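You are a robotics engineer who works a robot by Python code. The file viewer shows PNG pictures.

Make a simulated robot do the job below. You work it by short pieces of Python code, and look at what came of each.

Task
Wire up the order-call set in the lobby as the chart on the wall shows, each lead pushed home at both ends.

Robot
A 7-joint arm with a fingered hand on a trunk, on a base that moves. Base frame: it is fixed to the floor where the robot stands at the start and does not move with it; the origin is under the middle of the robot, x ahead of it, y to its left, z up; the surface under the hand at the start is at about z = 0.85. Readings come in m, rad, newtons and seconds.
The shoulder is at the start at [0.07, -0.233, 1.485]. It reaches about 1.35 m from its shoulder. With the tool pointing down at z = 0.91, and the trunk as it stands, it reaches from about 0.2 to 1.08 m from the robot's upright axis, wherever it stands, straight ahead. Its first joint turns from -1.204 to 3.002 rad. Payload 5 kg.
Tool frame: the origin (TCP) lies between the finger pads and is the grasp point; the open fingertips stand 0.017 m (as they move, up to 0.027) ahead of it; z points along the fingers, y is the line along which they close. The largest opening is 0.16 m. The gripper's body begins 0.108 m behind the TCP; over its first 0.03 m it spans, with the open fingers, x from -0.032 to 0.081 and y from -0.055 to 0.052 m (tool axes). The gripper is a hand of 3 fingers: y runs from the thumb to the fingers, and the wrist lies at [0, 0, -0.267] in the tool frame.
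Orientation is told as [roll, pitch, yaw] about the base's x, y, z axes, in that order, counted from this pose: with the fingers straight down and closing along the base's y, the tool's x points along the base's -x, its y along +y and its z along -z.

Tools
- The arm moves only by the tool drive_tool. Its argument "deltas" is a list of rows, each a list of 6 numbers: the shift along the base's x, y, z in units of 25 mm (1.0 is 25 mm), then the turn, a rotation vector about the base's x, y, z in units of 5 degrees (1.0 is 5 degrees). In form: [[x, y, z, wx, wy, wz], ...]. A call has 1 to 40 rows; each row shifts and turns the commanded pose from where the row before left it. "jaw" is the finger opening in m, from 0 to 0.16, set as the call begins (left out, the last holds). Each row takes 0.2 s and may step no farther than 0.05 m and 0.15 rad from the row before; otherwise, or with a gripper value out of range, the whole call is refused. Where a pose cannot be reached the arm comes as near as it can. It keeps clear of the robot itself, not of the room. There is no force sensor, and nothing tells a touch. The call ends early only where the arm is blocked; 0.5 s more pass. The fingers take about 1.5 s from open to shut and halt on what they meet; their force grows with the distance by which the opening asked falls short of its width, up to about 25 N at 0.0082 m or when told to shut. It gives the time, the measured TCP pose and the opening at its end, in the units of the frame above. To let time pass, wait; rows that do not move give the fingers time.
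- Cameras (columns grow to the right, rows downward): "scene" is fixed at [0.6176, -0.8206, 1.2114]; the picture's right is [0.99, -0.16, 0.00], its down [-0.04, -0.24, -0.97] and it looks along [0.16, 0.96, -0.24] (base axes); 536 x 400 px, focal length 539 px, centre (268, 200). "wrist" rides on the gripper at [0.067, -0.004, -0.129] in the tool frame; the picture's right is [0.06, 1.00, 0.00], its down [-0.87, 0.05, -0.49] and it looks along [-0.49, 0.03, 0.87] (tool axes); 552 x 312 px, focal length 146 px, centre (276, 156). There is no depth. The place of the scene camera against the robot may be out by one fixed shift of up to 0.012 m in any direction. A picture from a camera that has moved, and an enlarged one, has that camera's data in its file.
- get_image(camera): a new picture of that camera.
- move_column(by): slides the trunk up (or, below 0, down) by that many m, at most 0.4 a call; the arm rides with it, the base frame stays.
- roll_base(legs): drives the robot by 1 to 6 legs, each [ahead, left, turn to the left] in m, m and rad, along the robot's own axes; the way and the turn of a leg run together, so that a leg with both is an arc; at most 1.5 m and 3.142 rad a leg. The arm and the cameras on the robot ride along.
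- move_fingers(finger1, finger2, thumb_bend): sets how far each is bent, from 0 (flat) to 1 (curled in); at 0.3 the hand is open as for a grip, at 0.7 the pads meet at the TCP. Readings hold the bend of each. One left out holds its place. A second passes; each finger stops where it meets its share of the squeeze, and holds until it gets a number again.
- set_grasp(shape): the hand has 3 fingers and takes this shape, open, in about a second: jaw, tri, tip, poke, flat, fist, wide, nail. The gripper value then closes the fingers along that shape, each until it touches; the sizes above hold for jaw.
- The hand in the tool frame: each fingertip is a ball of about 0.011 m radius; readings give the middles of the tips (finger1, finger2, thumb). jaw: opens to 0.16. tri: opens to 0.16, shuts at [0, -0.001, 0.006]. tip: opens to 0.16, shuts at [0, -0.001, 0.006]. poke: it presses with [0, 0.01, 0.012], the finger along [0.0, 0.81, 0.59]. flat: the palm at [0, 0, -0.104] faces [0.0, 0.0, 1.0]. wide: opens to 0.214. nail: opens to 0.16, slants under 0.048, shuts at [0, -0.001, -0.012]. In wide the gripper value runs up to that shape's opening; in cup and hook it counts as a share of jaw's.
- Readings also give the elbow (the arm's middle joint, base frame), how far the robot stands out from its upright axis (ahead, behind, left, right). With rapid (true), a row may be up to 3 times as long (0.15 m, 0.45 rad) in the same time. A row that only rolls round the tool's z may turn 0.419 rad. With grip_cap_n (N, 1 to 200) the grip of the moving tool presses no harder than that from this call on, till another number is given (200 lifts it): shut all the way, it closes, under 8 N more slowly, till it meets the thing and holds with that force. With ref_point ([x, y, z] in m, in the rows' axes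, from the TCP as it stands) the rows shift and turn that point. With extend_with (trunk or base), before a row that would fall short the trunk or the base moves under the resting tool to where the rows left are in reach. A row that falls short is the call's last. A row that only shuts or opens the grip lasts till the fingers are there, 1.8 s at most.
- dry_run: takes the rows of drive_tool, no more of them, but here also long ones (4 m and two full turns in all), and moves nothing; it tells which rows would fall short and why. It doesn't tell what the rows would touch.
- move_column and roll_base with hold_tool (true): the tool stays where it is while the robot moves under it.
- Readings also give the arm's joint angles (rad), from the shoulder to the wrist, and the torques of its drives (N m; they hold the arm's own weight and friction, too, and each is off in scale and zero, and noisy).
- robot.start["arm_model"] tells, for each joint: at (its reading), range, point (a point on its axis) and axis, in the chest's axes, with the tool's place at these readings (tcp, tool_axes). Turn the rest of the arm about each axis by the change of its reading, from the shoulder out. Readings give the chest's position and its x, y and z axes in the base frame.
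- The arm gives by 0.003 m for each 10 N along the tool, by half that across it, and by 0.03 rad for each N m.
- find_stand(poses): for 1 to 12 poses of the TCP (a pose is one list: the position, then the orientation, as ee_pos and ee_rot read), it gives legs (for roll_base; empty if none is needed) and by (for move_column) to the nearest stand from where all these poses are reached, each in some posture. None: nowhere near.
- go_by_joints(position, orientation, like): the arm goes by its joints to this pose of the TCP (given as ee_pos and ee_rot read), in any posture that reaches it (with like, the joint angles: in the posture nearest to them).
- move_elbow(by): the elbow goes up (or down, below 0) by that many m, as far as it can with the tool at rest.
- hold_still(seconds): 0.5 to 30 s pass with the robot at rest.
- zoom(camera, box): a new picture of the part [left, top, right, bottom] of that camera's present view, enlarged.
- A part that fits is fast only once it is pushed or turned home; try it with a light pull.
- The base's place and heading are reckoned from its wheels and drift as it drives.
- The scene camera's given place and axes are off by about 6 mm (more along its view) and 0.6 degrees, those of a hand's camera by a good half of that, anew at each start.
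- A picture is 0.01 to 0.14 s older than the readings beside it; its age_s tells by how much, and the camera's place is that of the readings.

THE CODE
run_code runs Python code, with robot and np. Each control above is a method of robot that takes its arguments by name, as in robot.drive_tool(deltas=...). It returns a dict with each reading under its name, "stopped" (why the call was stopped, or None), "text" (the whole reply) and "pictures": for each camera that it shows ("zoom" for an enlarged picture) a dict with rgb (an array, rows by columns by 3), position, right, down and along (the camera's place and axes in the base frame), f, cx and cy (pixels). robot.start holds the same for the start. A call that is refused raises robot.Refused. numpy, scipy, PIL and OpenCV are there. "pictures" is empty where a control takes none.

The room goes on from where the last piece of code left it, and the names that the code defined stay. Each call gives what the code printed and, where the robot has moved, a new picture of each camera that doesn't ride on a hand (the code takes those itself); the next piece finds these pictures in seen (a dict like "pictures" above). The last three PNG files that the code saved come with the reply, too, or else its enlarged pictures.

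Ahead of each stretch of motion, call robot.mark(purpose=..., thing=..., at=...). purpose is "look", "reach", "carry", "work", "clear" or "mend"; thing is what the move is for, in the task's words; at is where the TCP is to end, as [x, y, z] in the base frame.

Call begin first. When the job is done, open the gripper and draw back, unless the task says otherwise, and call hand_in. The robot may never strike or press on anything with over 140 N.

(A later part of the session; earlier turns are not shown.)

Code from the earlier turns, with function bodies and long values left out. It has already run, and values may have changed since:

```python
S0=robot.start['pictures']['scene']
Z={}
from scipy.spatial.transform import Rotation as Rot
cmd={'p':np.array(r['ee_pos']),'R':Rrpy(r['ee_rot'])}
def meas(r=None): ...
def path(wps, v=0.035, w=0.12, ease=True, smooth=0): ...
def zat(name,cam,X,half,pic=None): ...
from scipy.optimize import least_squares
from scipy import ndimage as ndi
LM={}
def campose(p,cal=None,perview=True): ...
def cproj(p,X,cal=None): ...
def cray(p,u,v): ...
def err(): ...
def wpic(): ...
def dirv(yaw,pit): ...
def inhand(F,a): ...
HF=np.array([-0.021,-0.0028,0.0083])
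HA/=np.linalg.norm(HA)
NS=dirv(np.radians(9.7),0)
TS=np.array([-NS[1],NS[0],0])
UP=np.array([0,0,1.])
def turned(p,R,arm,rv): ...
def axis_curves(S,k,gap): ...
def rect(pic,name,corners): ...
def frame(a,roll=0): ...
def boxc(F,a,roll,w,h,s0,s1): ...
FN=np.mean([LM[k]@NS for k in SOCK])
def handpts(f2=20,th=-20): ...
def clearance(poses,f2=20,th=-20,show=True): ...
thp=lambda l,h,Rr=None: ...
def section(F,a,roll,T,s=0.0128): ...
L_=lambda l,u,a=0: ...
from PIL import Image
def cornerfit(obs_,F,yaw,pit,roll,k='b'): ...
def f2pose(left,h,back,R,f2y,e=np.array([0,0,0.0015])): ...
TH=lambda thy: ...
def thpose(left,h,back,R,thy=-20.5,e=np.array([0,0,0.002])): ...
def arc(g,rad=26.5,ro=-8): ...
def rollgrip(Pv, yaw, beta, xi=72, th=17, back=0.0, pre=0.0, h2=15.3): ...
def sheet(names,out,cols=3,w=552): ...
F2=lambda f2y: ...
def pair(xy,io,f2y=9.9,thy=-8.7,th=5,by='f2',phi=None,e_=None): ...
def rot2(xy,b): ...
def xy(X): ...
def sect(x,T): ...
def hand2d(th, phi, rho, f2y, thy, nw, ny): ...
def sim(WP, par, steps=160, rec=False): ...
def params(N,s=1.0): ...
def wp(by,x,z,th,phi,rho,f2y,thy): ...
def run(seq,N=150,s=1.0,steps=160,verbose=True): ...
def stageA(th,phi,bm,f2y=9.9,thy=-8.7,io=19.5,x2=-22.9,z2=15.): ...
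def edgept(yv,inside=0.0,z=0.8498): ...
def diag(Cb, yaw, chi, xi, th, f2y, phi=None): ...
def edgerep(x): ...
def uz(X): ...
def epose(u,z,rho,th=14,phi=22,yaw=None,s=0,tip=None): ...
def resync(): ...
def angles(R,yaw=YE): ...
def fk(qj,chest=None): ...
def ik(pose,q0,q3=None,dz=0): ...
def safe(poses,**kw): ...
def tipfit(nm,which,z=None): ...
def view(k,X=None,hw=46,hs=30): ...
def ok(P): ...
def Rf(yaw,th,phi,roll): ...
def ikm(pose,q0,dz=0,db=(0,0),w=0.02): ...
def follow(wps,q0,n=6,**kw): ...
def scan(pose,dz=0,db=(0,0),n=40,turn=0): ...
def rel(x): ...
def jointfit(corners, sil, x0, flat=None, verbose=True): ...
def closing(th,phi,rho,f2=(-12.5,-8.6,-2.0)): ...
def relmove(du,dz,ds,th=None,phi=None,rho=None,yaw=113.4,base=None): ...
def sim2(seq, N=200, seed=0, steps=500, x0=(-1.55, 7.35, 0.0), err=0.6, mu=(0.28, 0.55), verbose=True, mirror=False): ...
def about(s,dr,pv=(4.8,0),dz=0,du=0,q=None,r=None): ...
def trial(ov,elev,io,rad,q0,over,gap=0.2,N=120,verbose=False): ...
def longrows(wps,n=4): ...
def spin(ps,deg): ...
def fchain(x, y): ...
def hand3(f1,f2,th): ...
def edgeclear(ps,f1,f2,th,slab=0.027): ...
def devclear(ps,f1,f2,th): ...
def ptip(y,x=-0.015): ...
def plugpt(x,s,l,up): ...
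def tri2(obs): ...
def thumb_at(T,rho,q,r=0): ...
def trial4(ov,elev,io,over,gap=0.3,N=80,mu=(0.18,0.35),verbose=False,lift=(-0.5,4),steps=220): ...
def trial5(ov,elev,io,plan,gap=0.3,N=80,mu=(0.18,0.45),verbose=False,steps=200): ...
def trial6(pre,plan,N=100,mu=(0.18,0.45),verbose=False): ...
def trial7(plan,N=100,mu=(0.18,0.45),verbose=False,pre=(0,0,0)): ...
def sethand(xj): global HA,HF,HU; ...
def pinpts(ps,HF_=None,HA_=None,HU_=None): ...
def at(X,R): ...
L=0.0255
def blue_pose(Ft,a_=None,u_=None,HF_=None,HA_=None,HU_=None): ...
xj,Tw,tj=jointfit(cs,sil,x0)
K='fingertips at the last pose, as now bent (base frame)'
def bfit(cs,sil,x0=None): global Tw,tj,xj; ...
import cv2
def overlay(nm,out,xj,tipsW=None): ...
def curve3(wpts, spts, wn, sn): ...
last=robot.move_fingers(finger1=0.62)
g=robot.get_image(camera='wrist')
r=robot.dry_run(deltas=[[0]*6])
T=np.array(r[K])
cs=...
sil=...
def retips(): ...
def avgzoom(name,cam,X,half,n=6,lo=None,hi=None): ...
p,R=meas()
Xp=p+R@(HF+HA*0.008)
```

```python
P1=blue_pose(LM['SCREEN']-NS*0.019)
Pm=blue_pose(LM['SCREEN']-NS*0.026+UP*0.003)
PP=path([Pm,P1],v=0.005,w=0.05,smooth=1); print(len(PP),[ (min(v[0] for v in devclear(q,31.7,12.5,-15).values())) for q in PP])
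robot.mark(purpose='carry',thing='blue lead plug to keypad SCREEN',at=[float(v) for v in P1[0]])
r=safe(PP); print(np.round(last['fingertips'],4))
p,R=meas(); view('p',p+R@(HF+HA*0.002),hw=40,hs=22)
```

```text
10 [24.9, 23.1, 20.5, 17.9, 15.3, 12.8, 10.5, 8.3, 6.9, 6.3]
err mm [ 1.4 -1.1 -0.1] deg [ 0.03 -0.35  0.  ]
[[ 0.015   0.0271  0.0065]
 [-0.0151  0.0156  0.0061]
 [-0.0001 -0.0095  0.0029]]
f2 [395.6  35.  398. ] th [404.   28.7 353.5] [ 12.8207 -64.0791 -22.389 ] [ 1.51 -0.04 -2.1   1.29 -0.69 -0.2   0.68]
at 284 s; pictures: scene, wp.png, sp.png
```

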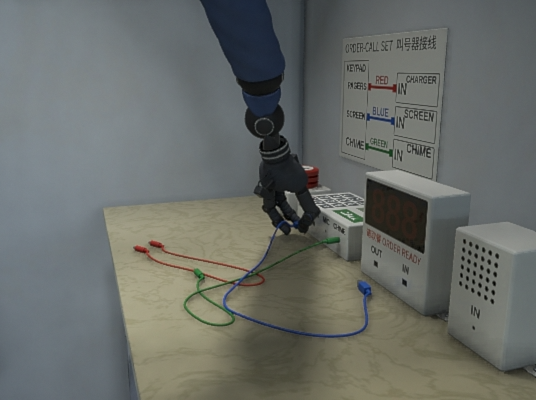

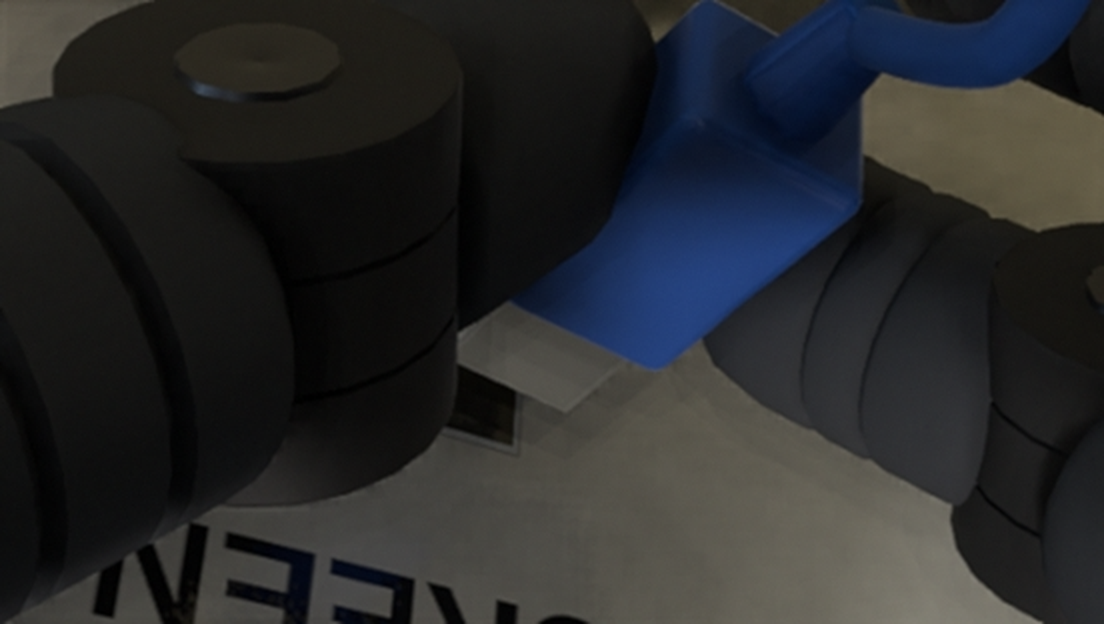

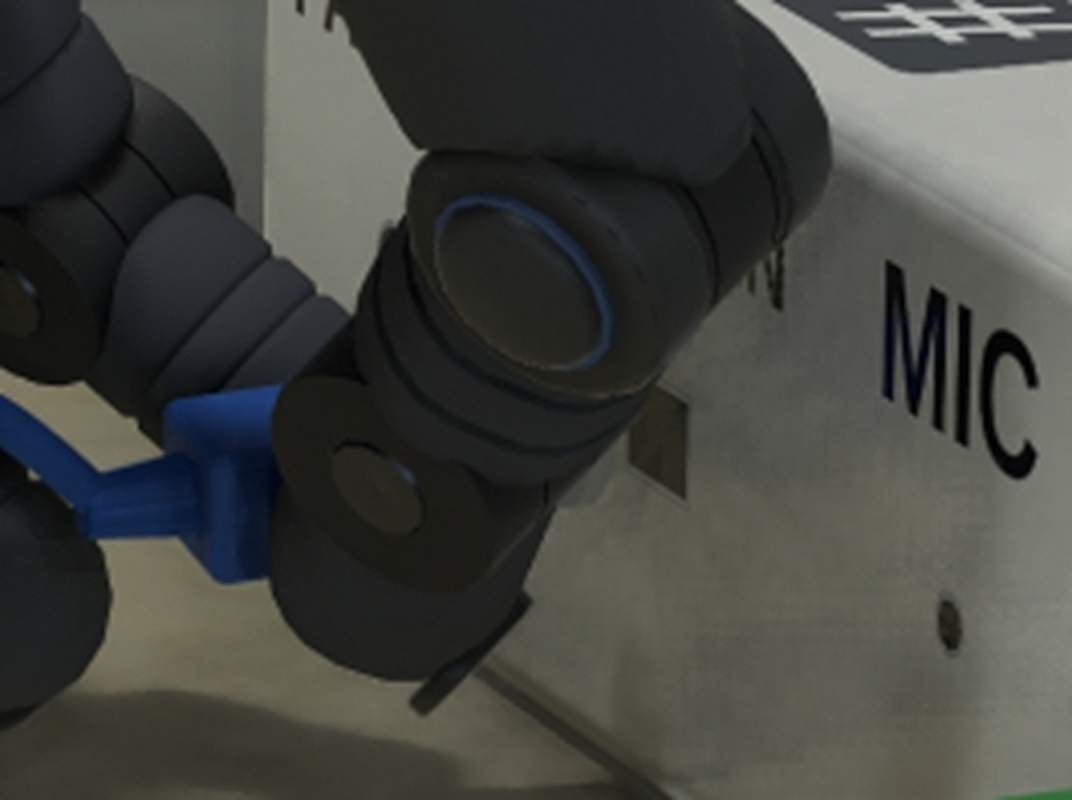

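```python
retips()
for k in range(2):
    last=robot.hold_still(seconds=0.7); print(np.round(np.array(last['fingertips'])*1000,1).tolist(),last['bend'])
retips()
p,R=meas(); print(np.round(err()*1000,1)); view('q',p+R@(HF-HA*0.004),hw=40,hs=22)
```

```text
tips [[14.5, 26.5, 6.7], [-15.4, 15.7, 5.7], [-0.4, -9.4, 2.6]]
[[15.0, 27.1, 6.5], [-15.1, 15.6, 6.1], [-0.1, -9.5, 2.9]] [0.62, 0.68, 0.7]
[[15.0, 27.1, 6.5], [-15.1, 15.6, 6.1], [-0.1, -9.5, 2.9]] [0.62, 0.68, 0.7]
tips [[14.5, 26.5, 6.7], [-15.4, 15.7, 5.7], [-0.4, -9.4, 2.6]]
[ 1.5 -1.3  0. ]
f2 [395.6  35.1 397.8] th [404.1  28.8 353.3] [ 12.8207 -64.0791 -22.389 ] [ 1.51 -0.04 -2.1   1.29 -0.69 -0.2   0.68]
at 286 s; pictures: scene, wq.png, sq.png
```

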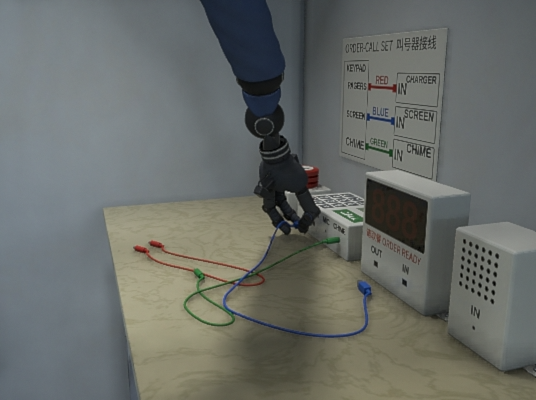

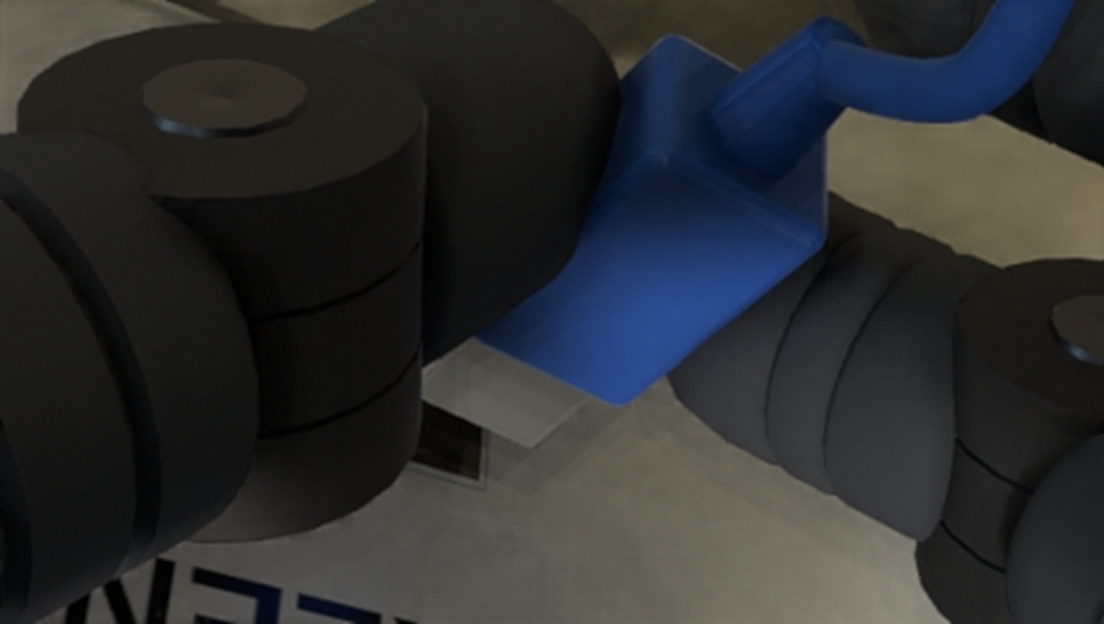

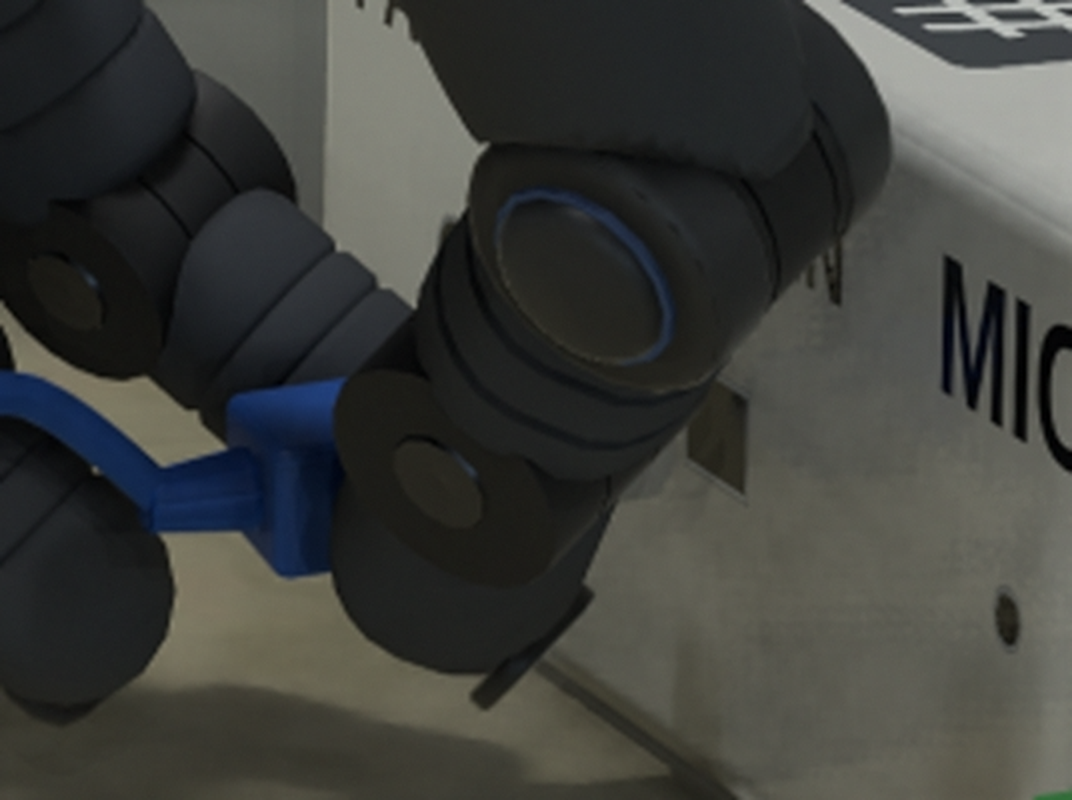

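```python
last['fingertips']=[[0.015,0.0271,0.0065],[-0.0151,0.0156,0.0061],[-0.0001,-0.0095,0.0029]]
cs=[('wq',L,-1,1,671,35),('wq',L,1,1,661,157),('wq',L,1,-1,826,243),('wq',0,1,-1,621,406),
    ('sq',L,1,1,278,446),('sq',L,-1,1,282,577),('sq',L,1,-1,229,399)]
sil=[('wq',2,590,25),('wq',2,620,90),('wq',1,690,410),('wq',1,750,455),('sq',2,333,550),('sq',2,370,635),('sq',2,460,673)]
bfit(cs,sil)
def socket_overlay(fn,nm,name):
    im=np.array(Image.open(fn).convert('RGB')); S=LM[name]
    P=np.array([cproj(Z[nm],S+TS*i*0.0064+UP*j*0.0044) for i,j in((1,1),(1,-1),(-1,-1),(-1,1))])
    cv2.polylines(im,[np.round(P).astype(np.int32)],True,(0,255,0),1,cv2.LINE_AA); Image.fromarray(im).save(fn); print(nm,np.round(P).tolist())
overlay('wq','a.png',xj); overlay('sq','b.png',xj); socket_overlay('a.png','wq','SCREEN'); socket_overlay('b.png','sq','SCREEN')
a=dirv(xj[3],xj[4]); print('tip rel',np.round((xj[:3]+a*0.0125-LM['SCREEN'])@np.column_stack([NS,TS,UP])*1000,2))
```

```text
plug [408.4  34.3 380. ] [ 7.   2.4 94.3] hand shift [0.9 0.2 1.3] tips [[-14.7, 17.3, 6.1], [0.6, -8.0, 4.4]] rms 0.73
f2 uz [397.5  36.2 395.5] left/up/behind [  1.2 -15.2  11.5]
th uz [396.9  30.6 366.5] left/up/behind [-2.2 14.2 11.1]
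chi 123 gap -1.2 | xi 121 gap -3.6 | iota 83.3 | th_eff 18.8
  s 0 [[408.5, 41.2], [409.0, 28.6], [408.4, 27.5]] (BL,BR,TR)
  s 0.0128 [[395.7, 40.7], [396.3, 28.0], [395.7, 26.9]] (BL,BR,TR)
  s 0.0255 [[383.0, 40.1], [383.6, 27.5], [383.0, 26.4]] (BL,BR,TR)
[[-2.0, -4.0], [1.0, 3.0], [3.0, 0.0], [-1.0, 1.0], [2.0, 4.0], [-1.0, -1.0], [0.0, -2.0]]
pin corners z [31.1, 30.2, 39.1, 38.2]
HF [-16.   -1.6   8.4] HA [-0.793 -0.517  0.322] HU [ 0.489 -0.856 -0.169]
wq [[470.0, 499.0], [476.0, 407.0], [341.0, 364.0], [330.0, 458.0]]
sq [[691.0, 363.0], [689.0, 455.0], [746.0, 493.0], [748.0, 400.0]]
tip rel [-5.77  2.06 -0.68]
at 286 s; pictures: a.png, b.png
```

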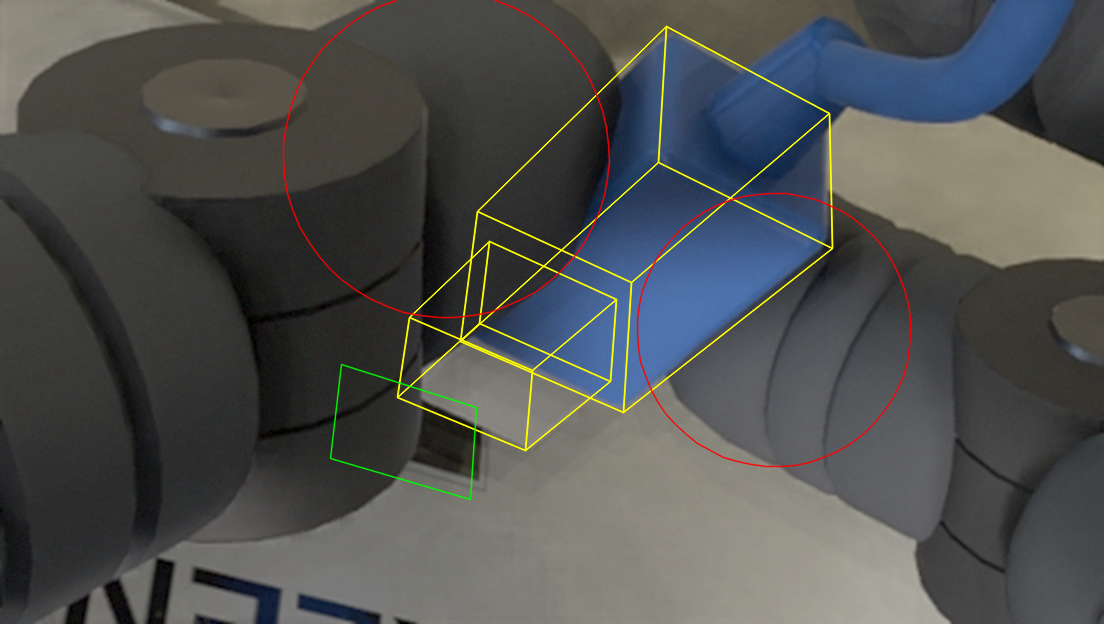

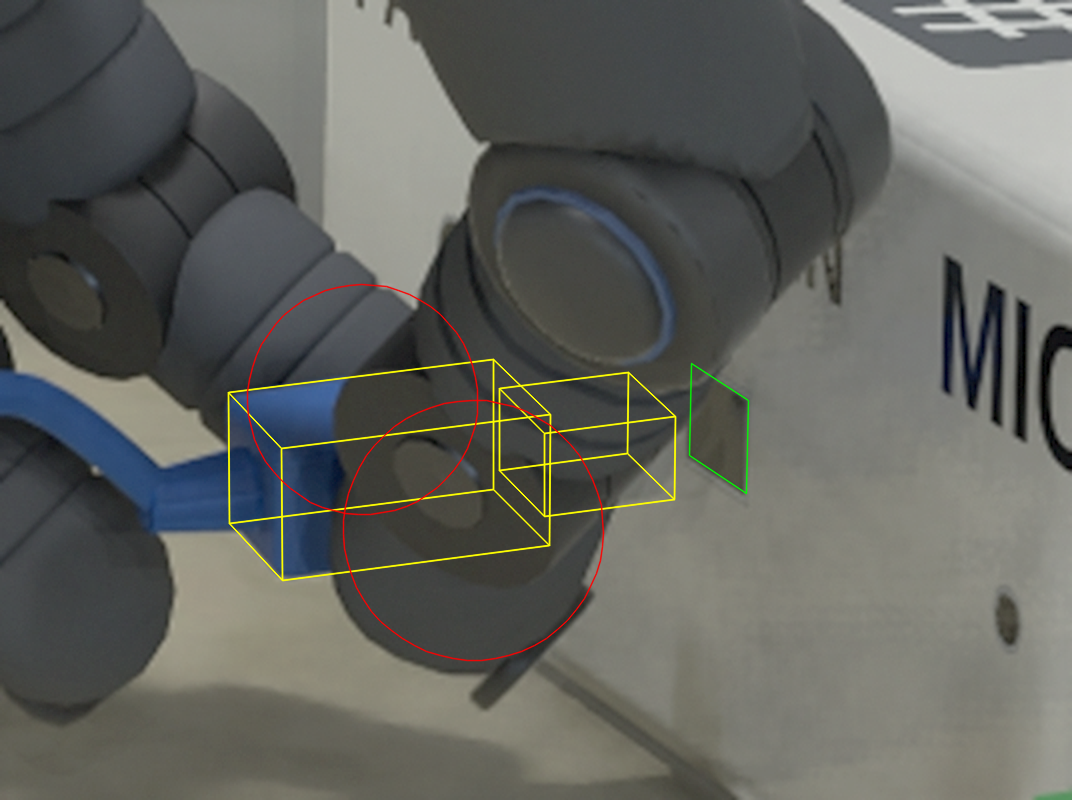

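```python
from scipy.spatial import ConvexHull
BM3=np.column_stack([NS,TS,UP])
def blueness(nm):
    A=np.asarray(Z[nm]['rgb']).astype(float); return A[...,2]-A[...,0]
def bedges(x,r=0.0009,w=0.00635,h=0.00735,L_=0.0255):
    a=dirv(x[3],x[4]); n,u=frame(a,x[5])
    return {(s,i,j):x[:3]-a*(r if s==0 else L_-r)+n*i*(w-r)+u*j*(h-r) for s in(0,1) for i in(-1,1) for j in(-1,1)}
def edgepts(nm,x,win=9,step=5,r=0.0009):
    sh=x[6:9] if nm[0]=='w' else 0; V=bedges(x); ks=list(V); Q=np.array([cproj(Z[nm],V[k]-sh) for k in ks]); hv=ConvexHull(Q).vertices; c=Q.mean(0); B=blueness(nm)
    o,Rc_=campose(Z[nm]); sc=2*Z[nm]['f']/((x[:3]-sh-o)@Rc_[:,2]); out=[]
    for k1,k2 in zip(hv,np.roll(hv,-1)):
        d=Q[k2]-Q[k1]; ln=np.linalg.norm(d); d/=ln; nn=np.array([d[1],-d[0]]); nn*=np.sign(nn@(Q[k1]-c))
        for t in np.arange(3,ln-2,step):
            q=Q[k1]+d*t+nn*r*sc; ts=np.arange(-win-3,win+3.1,0.5); S=q+ts[:,None]*nn
            if S.min()<2 or (S[:,0]>2*B.shape[1]-3).any() or (S[:,1]>2*B.shape[0]-3).any(): continue
            pr=np.mean([ndi.map_coordinates(B,((S+d*e_)[:,::-1]/2-0.5).T,order=1) for e_ in(-2,0,2)],0)
            g=-np.gradient(ndi.gaussian_filter1d(pr,2)); j=6+g[6:-6].argmax()
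            lo=pr[min(j+9,len(pr)-1)]; hi=pr[max(j-9,0)]
            if hi-lo<18 or lo>14 or j in(6,len(pr)-7): continue
            jj=np.arange(j-5,j+6); wg=np.clip(g[jj],0,None); out.append((nm,ks[k1],ks[k2],*(q+nn*(ts[jj]@wg/wg.sum()))))
    return out
def raydist(nm,u,v,A,B_,sh):
    o,D=cray(Z[nm],u,v); o=o+sh; m=np.cross(D,B_-A); m/=np.linalg.norm(m); return (o-A)@m,m
def efit(names,x0,marks=(),lines=(),it=3,r=0.0009,shp=0.0015,show=True):
    # marks: (pic, world point, u, v) fixed landmarks; lines: (pic, f(F,a,n,u)->(A,B), u, v) further edges of the plug
    x=np.r_[x0[:6],x0[6:9]]
    for k in range(it):
        E=sum([edgepts(nm,x,win=[9,6,4,4][k]) for nm in names],[])
        def res(x):
            V=bedges(x); c=np.mean(list(V.values()),0); a=dirv(x[3],x[4]); n,u=frame(a,x[5]); o=[]
            for nm,k1,k2,uu,vv in E:
                d,m=raydist(nm,uu,vv,V[k1],V[k2],x[6:9] if nm[0]=='w' else 0); o.append((d*np.sign((V[k1]-c)@m)-r-x_off[nm[0]])/(0.00025 if nm[0]=='w' else 0.0003))
            for nm,f,uu,vv in lines:
                A,B_=f(x[:3],a,n,u); o.append(raydist(nm,uu,vv,A,B_,x[6:9] if nm[0]=='w' else 0)[0]/0.00012)
            for nm,X,uu,vv in marks: o+=list((cproj(Z[nm],X-(x[6:9] if nm[0]=='w' else 0))-[uu,vv])/1.0)
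            return np.r_[o,x[6:9]/shp]
        s=least_squares(res,x,x_scale=[1e-3]*3+[0.02]*3+[1e-3]*3,loss='soft_l1'); x=s.x
    sd=np.sqrt(np.diag(np.linalg.inv(s.jac.T@s.jac)))
    print('n',len(E),'rms %.2f'%np.sqrt(np.mean(s.fun**2)),'ang',np.round(np.degrees(x[3:6]),1),'+-',np.round(np.degrees(sd[3:6]),1),'shift',np.round(x[6:9]*1000,1))
    gr={}
    for e_,f in zip(E,s.fun): gr.setdefault(e_[:3],[]).append(f)
    if show: print({k:(len(v),round(float(np.mean(v)),1)) for k,v in gr.items()}, np.round(s.fun[len(E):],1))
    return x,E
x_off={'w':0,'s':0}
S=LM['SCREEN']
marks=[('wq',S+TS*0.0064+UP*0.0044,481,482)]
xe,E=efit(['wq','sq'],xj,marks)
a=dirv(xe[3],xe[4]); print('tip rel',np.round((xe[:3]+a*0.0125-S)@BM3*1000,2))
def show_e(xe,E,names,sockn=None):
    for nm,fn in zip(names,('a.png','b.png')):
        overlay(nm,fn,xe); im=np.array(Image.open(fn).convert('RGB'))
        for e_ in E:
            if e_[0]==nm: cv2.circle(im,(int(round(e_[3])),int(round(e_[4]))),1,(255,0,255),-1)
        if sockn:
            P=np.array([cproj(Z[nm],LM[sockn]+TS*i*0.0064+UP*j*0.0044-(xe[6:9] if nm[0]=='w' else 0)) for i,j in((1,1),(1,-1),(-1,-1),(-1,1))]); cv2.polylines(im,[np.round(P).astype(np.int32)],True,(0,255,0),1,cv2.LINE_AA)
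        Image.fromarray(im).save(fn)
show_e(xe,E,['wq','sq'],'SCREEN')
```

```text
n 182 rms 0.20 ang [ 7.   3.3 96.7] +- [0.4 0.4 0.6] shift [ 0.1 -0.9  1.9]
{('wq', (1, -1, 1), (1, -1, -1)): (15, -0.1), ('wq', (1, -1, -1), (1, 1, -1)): (22, 0.1), ('wq', (1, 1, -1), (0, 1, -1)): (49, -0.1), ('wq', (0, 1, -1), (0, 1, 1)): (31, 0.0), ('wq', (0, -1, 1), (1, -1, 1)): (12, -0.1), ('sq', (0, -1, 1), (1, -1, 1)): (9, 0.1), ('sq', (1, -1, 1), (1, -1, -1)): (12, -0.3), ('sq', (1, -1, -1), (1, 1, -1)): (10, 0.2), ('sq', (1, 1, -1), (0, 1, -1)): (22, -0.0)} [-0.  -0.3  0.1 -0.6  1.2]
tip rel [-6.39  1.46 -0.08]
at 286 s; pictures: a.png, b.png
```

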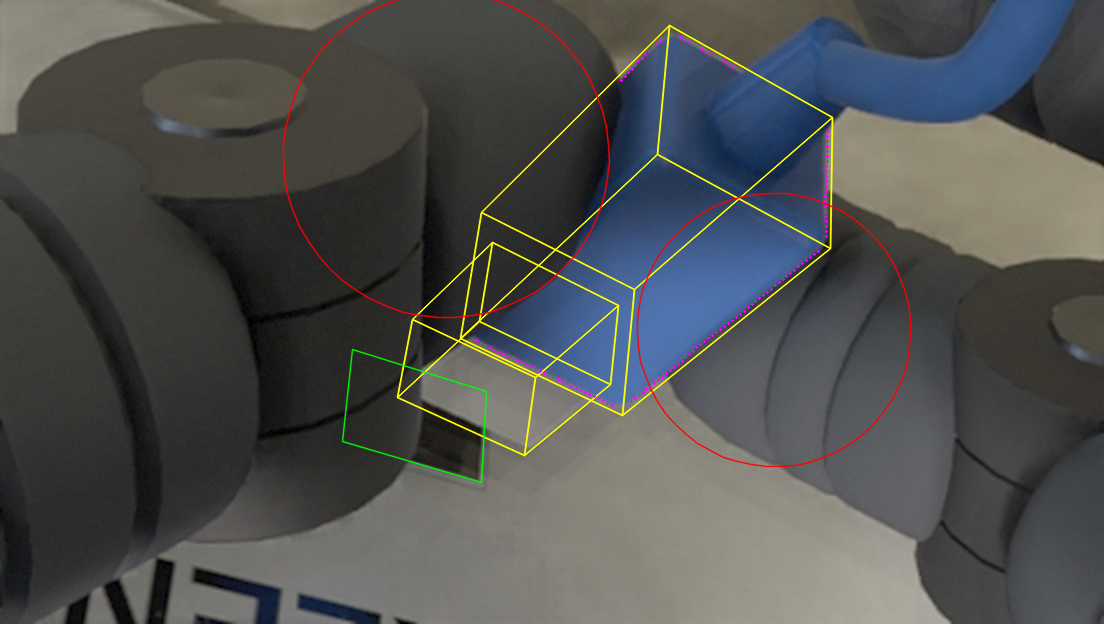

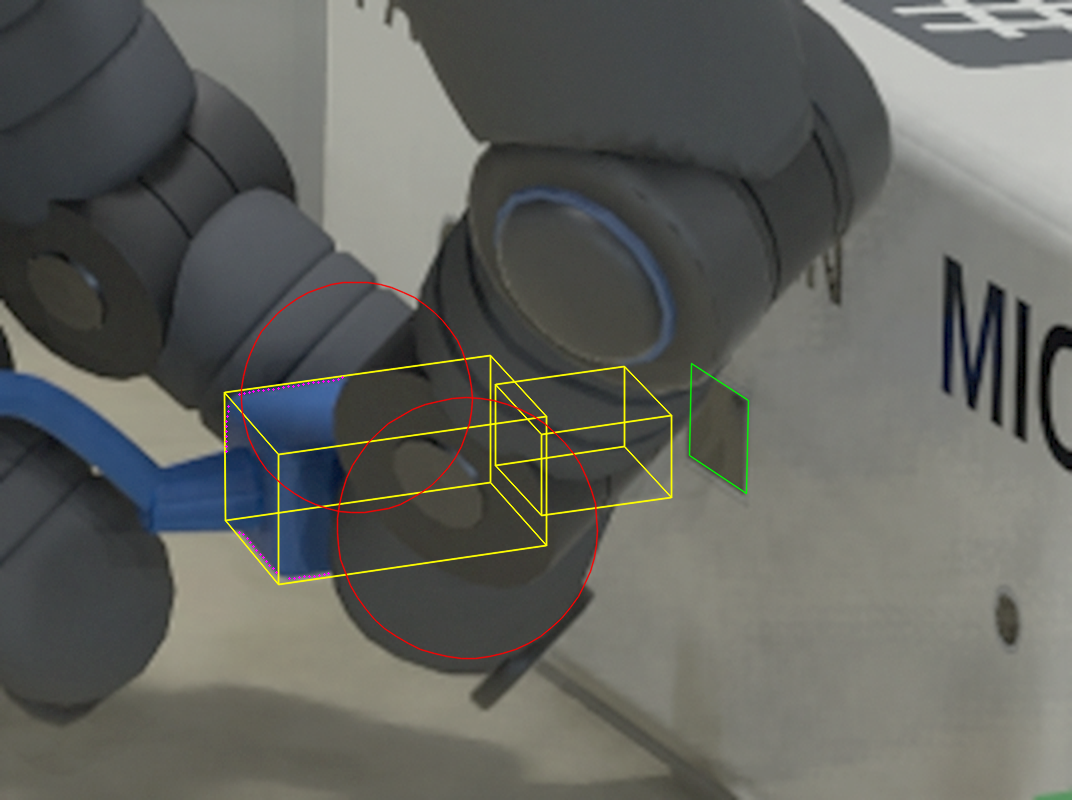

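```python
def bcorr(xe,name,along,left=0,up=0,u_t=None,dang=(0,0,0)):
    # commanded pose that lays the plug on the socket's axis, pin tip `along` mm from the face
    a=dirv(xe[3],xe[4]); n,u=frame(a,xe[5]); u_t=-TS if u_t is None else u_t
    dR=Rot.from_rotvec(BM3@np.radians(dang)).as_matrix()@np.column_stack([NS,u_t,np.cross(NS,u_t)])@np.column_stack([a,u,np.cross(a,u)]).T
    tip=xe[:3]+a*0.0125; ph=meas()[0]+xe[6:9]; new=LM[name]+BM3@np.array([along,left,up])/1000+dR@(ph-tip)
    return (cmd['p']+new-ph,dR@cmd['R'])
sethand(xe)
for al in(-3,3,6,8):
    P=bcorr(xe,'SCREEN',al); Pa=(P[0]+err()+xe[6:9],P[1]); print(al,angles(P[1],9.7),devclear(Pa,27,15.6,-9.5))
P=bcorr(xe,'SCREEN',-3); print(np.round((P[0]-cmd['p'])@BM3*1000,1))
for th_ in (18,24,30):
    Rr=Rot.from_rotvec(-TS*np.radians(th_-18.3)).as_matrix()@P[1]; print(th_,angles(Rr,9.7),[devclear(at(LM['SCREEN']-NS*(0.0113+g),Rr),27,15.6,-9.5) for g in (0.004,)])
```

```text
HF [-16.3  -1.5   8.7] HA [-0.798 -0.517  0.309] HU [ 0.503 -0.854 -0.13 ]
-3 [17.6864 32.84    7.8142] {'keypad': (7.8, 'th2'), 'top': (10.0, 'f1N')}
3 [17.6864 32.84    7.8142] {'keypad': (2.0, 'th2'), 'top': (10.0, 'f1N')}
6 [17.6864 32.84    7.8142] {'keypad': (-0.9, 'th2'), 'top': (10.0, 'f1N')}
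8 [17.6864 32.84    7.8142] {'keypad': (-2.7, 'th2'), 'top': (10.0, 'f1N')}
[ 3.8 -2.6  2.7]
18 [17.3892 32.7972  7.8013] [{'keypad': (-3.4, 'th2'), 'top': (9.7, 'f1N')}]
24 [23.3316 33.6826  8.1097] [{'keypad': (0.4, 'thN'), 'top': (6.6, 'f1N')}]
30 [29.2685 34.6512  8.5395] [{'keypad': (-0.6, 'thN'), 'top': (3.8, 'f1N')}]
at 286 s; pictures: none, as the robot has not moved
```

```python
p,R=meas(); p=p+xe[6:9]
for uv in((890,150),(880,190),(850,225),(775,305),(715,385),(592,592)):
    o,D=cray('sq',*uv); out=[]
    for xx in(-0.016,-0.012,-0.006):
        t=(xx-(o-p)@R[:,0])/(D@R[:,0]); X=o+D*t; out.append((np.round(R.T@(X-p)*1000).tolist(),round(float((FN-X@NS)*1000),1),round(float(X[2]),4)))
    print(uv,out)
avgzoom('sr','scene',p+R@np.array([0,-0.04,-0.035]),36,n=2,lo=0,hi=170)
```

```text
(890, 150) [([-16.0, -58.0, -40.0], 10.9, 0.9273), ([-12.0, -62.0, -44.0], 13.7, 0.9291), ([-6.0, -68.0, -50.0], 17.8, 0.9317)]
(880, 190) [([-16.0, -55.0, -35.0], 10.2, 0.9228), ([-12.0, -59.0, -39.0], 13.0, 0.9246), ([-6.0, -65.0, -45.0], 17.2, 0.9273)]
(850, 225) [([-16.0, -51.0, -30.0], 10.6, 0.9184), ([-12.0, -55.0, -34.0], 13.4, 0.9202), ([-6.0, -61.0, -40.0], 17.5, 0.923)]
(775, 305) [([-16.0, -39.0, -18.0], 11.7, 0.9078), ([-12.0, -43.0, -22.0], 14.5, 0.9097), ([-6.0, -49.0, -28.0], 18.7, 0.9126)]
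(715, 385) [([-16.0, -29.0, -6.0], 12.2, 0.8974), ([-12.0, -33.0, -10.0], 15.0, 0.8994), ([-6.0, -39.0, -17.0], 19.1, 0.9024)]
(592, 592) [([-16.0, -6.0, 24.0], 12.0, 0.8704), ([-12.0, -10.0, 20.0], 14.8, 0.8726), ([-6.0, -16.0, 13.0], 18.9, 0.8758)]
at 286 s; pictures: sr.png
```

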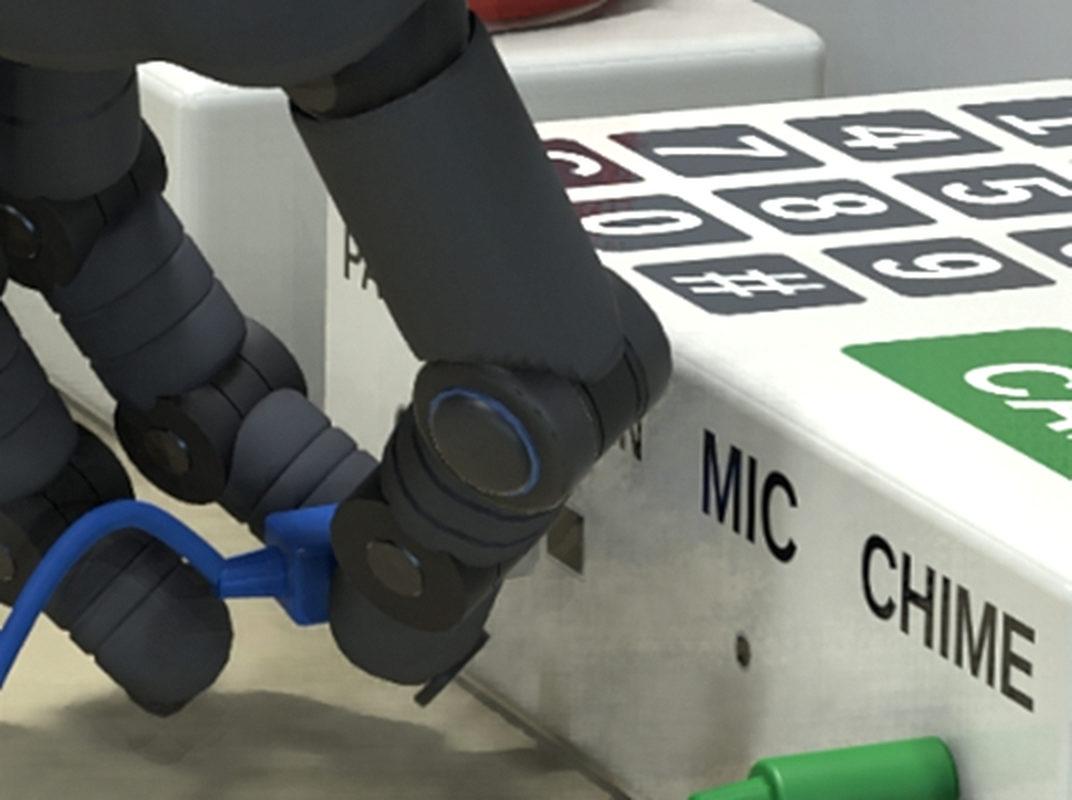

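```python
P=bcorr(xe,'SCREEN',-2.5,dang=(0,-7,-2.2)); print(angles(P[1],9.7),np.round((P[0]-cmd['p'])@BM3*1000,1),devclear((P[0]+err()+xe[6:9],P[1]),27,15.6,-9.5))
robot.mark(purpose='carry',thing='blue lead plug to keypad SCREEN',at=[float(v) for v in P[0]])
r=safe(path([P],v=0.002,w=0.03)); print(np.round(last['fingertips'],4))
p,R=meas(); view('s',p+R@(HF-HA*0.004),hw=40,hs=22)
```

```text
[24.9156 31.4897  7.3226] [ 3.9 -1.5 -0.9] {'keypad': (11.5, 'thN'), 'top': (3.6, 'f1N')}
err mm [0.9 0.5 0.2] deg [-0.33 -0.24  0.01]
[[ 0.015   0.0271  0.0065]
 [-0.0151  0.0156  0.0061]
 [-0.0001 -0.0095  0.0029]]
f2 [399.3  31.6 398.2] th [407.8  31.2 353.2] [  6.3768 -61.3085 -25.2422] [ 1.53 -0.1  -2.15  1.27 -0.76 -0.26  0.71]
at 288 s; pictures: scene, ws.png, ss.png
```

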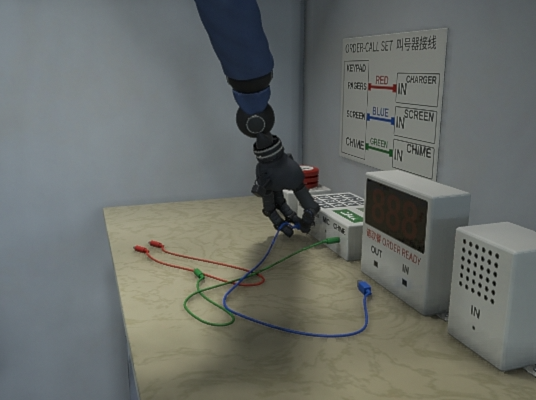

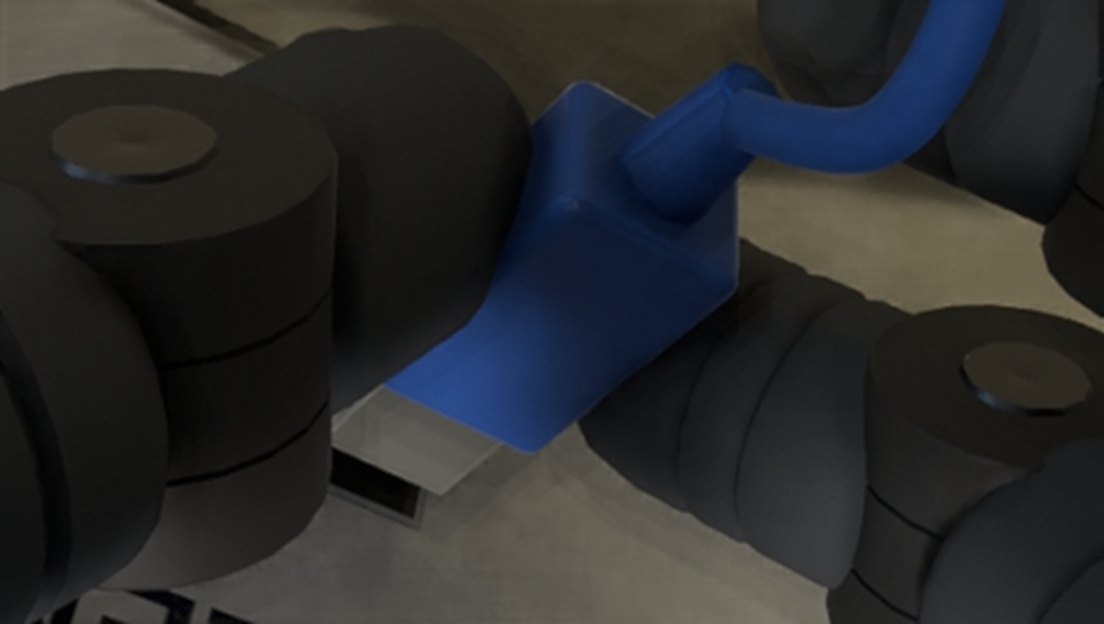

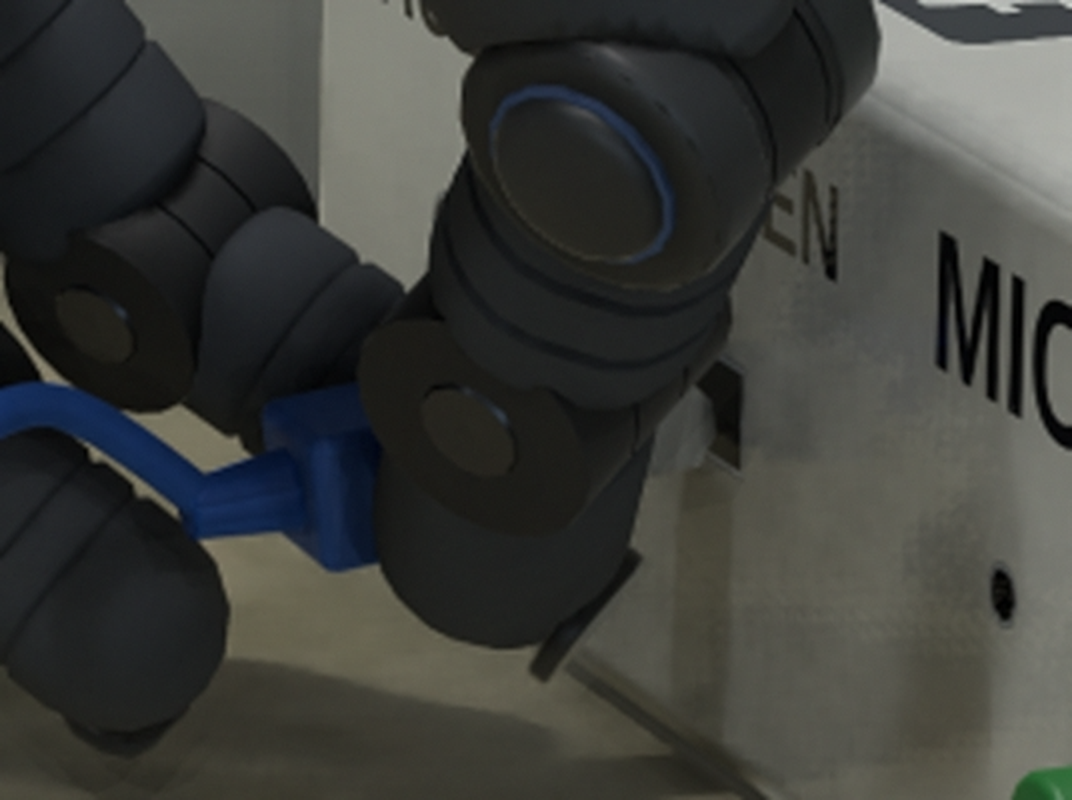

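```python
def xguess(shift=None):
    p,R=meas(); shift=xe[6:9] if shift is None else shift; a=R@HA; u=R@HU; n0,u0=frame(a,0)
    return np.r_[p+shift+R@HF,np.arctan2(a[1],a[0]),np.arcsin(a[2]),np.arctan2(-u@n0,u@u0),shift]
def brel(xe,name):
    a=dirv(xe[3],xe[4]); print('tip rel',np.round((xe[:3]+a*0.0125-LM[name])@BM3*1000,2),'front',np.round((xe[:3]-LM[name])@BM3*1000,2),'yaw err %.1f'%(np.degrees(xe[3])-9.7))
marks=[('ws',S+TS*0.0064+UP*0.0044,415,522)]
x0=xguess(); print(np.round(cproj(Z['ws'],marks[0][1]-x0[6:9]))); 
xe,E=efit(['ws','ss'],x0,marks,it=4); brel(xe,'SCREEN'); show_e(xe,E,['ws','ss'],'SCREEN')
```

```text
[429. 487.]
n 174 rms 0.34 ang [ 7.4  6.7 89.9] +- [0.4 0.6 0.5] shift [-1.2 -1.1 -0.7]
{('ws', (1, -1, 1), (1, -1, -1)): (15, -0.0), ('ws', (1, -1, -1), (1, 1, -1)): (22, 0.1), ('ws', (1, 1, -1), (0, 1, -1)): (49, -0.2), ('ws', (0, 1, -1), (0, 1, 1)): (31, 0.0), ('ws', (0, -1, 1), (1, -1, 1)): (12, -0.4), ('ss', (0, -1, 1), (1, -1, 1)): (9, -0.0), ('ss', (1, -1, 1), (1, -1, -1)): (12, -0.4), ('ss', (1, -1, -1), (1, 1, -1)): (7, 0.3), ('ss', (1, 1, -1), (0, 1, -1)): (17, -0.0)} [ 0.2 -2.8 -0.8 -0.7 -0.5]
tip rel [-2.64  0.34 -0.13] front [-15.04   0.84  -1.59] yaw err -2.3
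at 288 s; pictures: a.png, b.png
```

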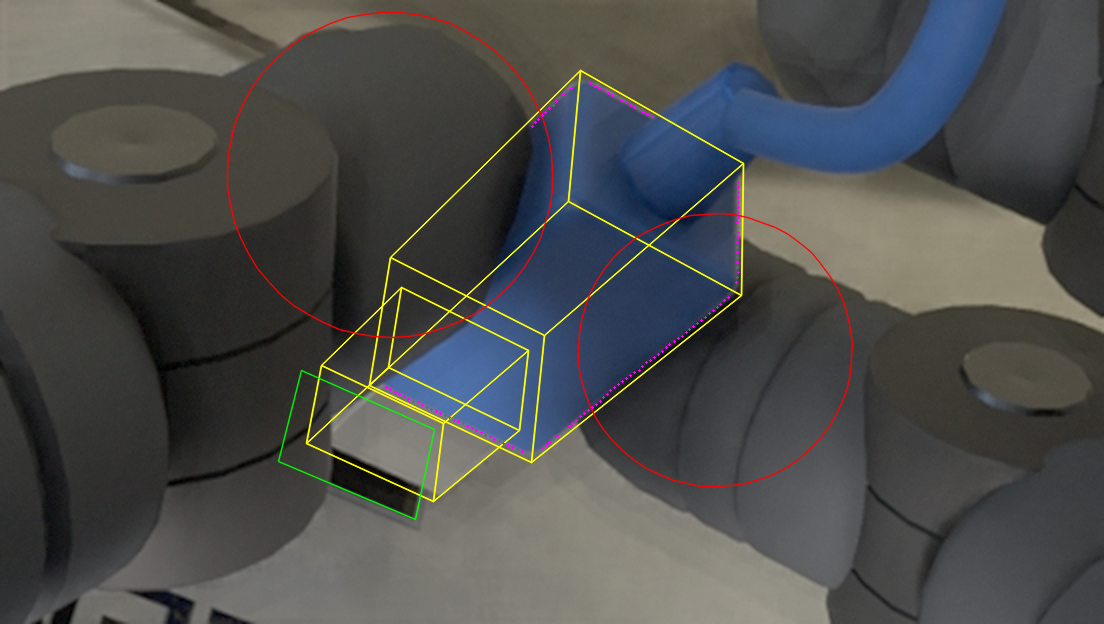

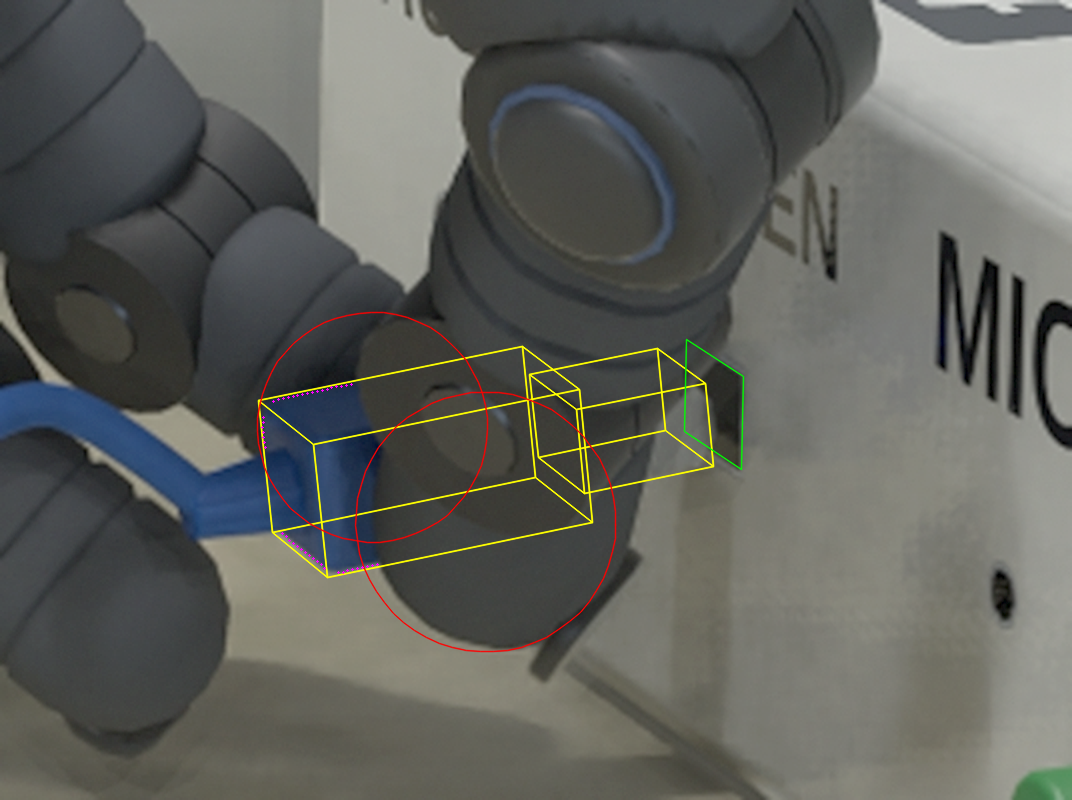

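```python
def step(d,v=0.0012):
    P=(cmd['p']+BM3@np.array(d)/1000,cmd['R'].copy()); return P
sethand(xe)
P1=step((1.5,-0.5,0.3)); P2=step((7,-0.5,0.4))
robot.mark(purpose='work',thing='blue lead plug into keypad SCREEN',at=[float(v) for v in P2[0]])
r=safe(path([P1,P2],v=0.0012)); print(np.round(last['fingertips'],4))
p,R=meas(); view('t',p+R@(HF-HA*0.004),hw=40,hs=22)
x0=xguess(); xe,E=efit(['wt','st'],x0,it=4); brel(xe,'SCREEN')
```

```text
HF [-17.8  -3.9   7. ] HA [-0.797 -0.518  0.311] HU [ 0.505 -0.854 -0.129]
err mm [-0.8 -0.4  0.1] deg [-0.29 -0.21  0.15]
[[ 0.015   0.0271  0.0065]
 [-0.0151  0.0156  0.0061]
 [-0.0001 -0.0095  0.0029]]
f2 [404.4  32.  397.1] th [413.1  31.5 352.2] [  6.4759 -61.201  -25.2028] [ 1.53 -0.11 -2.15  1.25 -0.76 -0.25  0.7 ]
n 175 rms 0.20 ang [ 6.2  6.4 89.7] +- [0.4 0.6 0.5] shift [-0.6  0.3  0.8]
{('wt', (1, -1, 1), (1, -1, -1)): (15, -0.1), ('wt', (1, -1, -1), (1, 1, -1)): (21, 0.1), ('wt', (1, 1, -1), (0, 1, -1)): (49, -0.1), ('wt', (0, 1, -1), (0, 1, 1)): (30, 0.0), ('wt', (0, -1, 1), (1, -1, 1)): (13, -0.1), ('st', (0, -1, 1), (1, -1, 1)): (10, 0.2), ('st', (1, -1, 1), (1, -1, -1)): (12, -0.3), ('st', (1, -1, -1), (1, 1, -1)): (7, 0.4), ('st', (1, 1, -1), (0, 1, -1)): (18, -0.0)} [-0.4  0.2  0.5]
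tip rel [ 2.7  1.2 -0.1] front [-9.7   1.96 -1.48] yaw err -3.5
at 289 s; pictures: scene, wt.png, st.png
```

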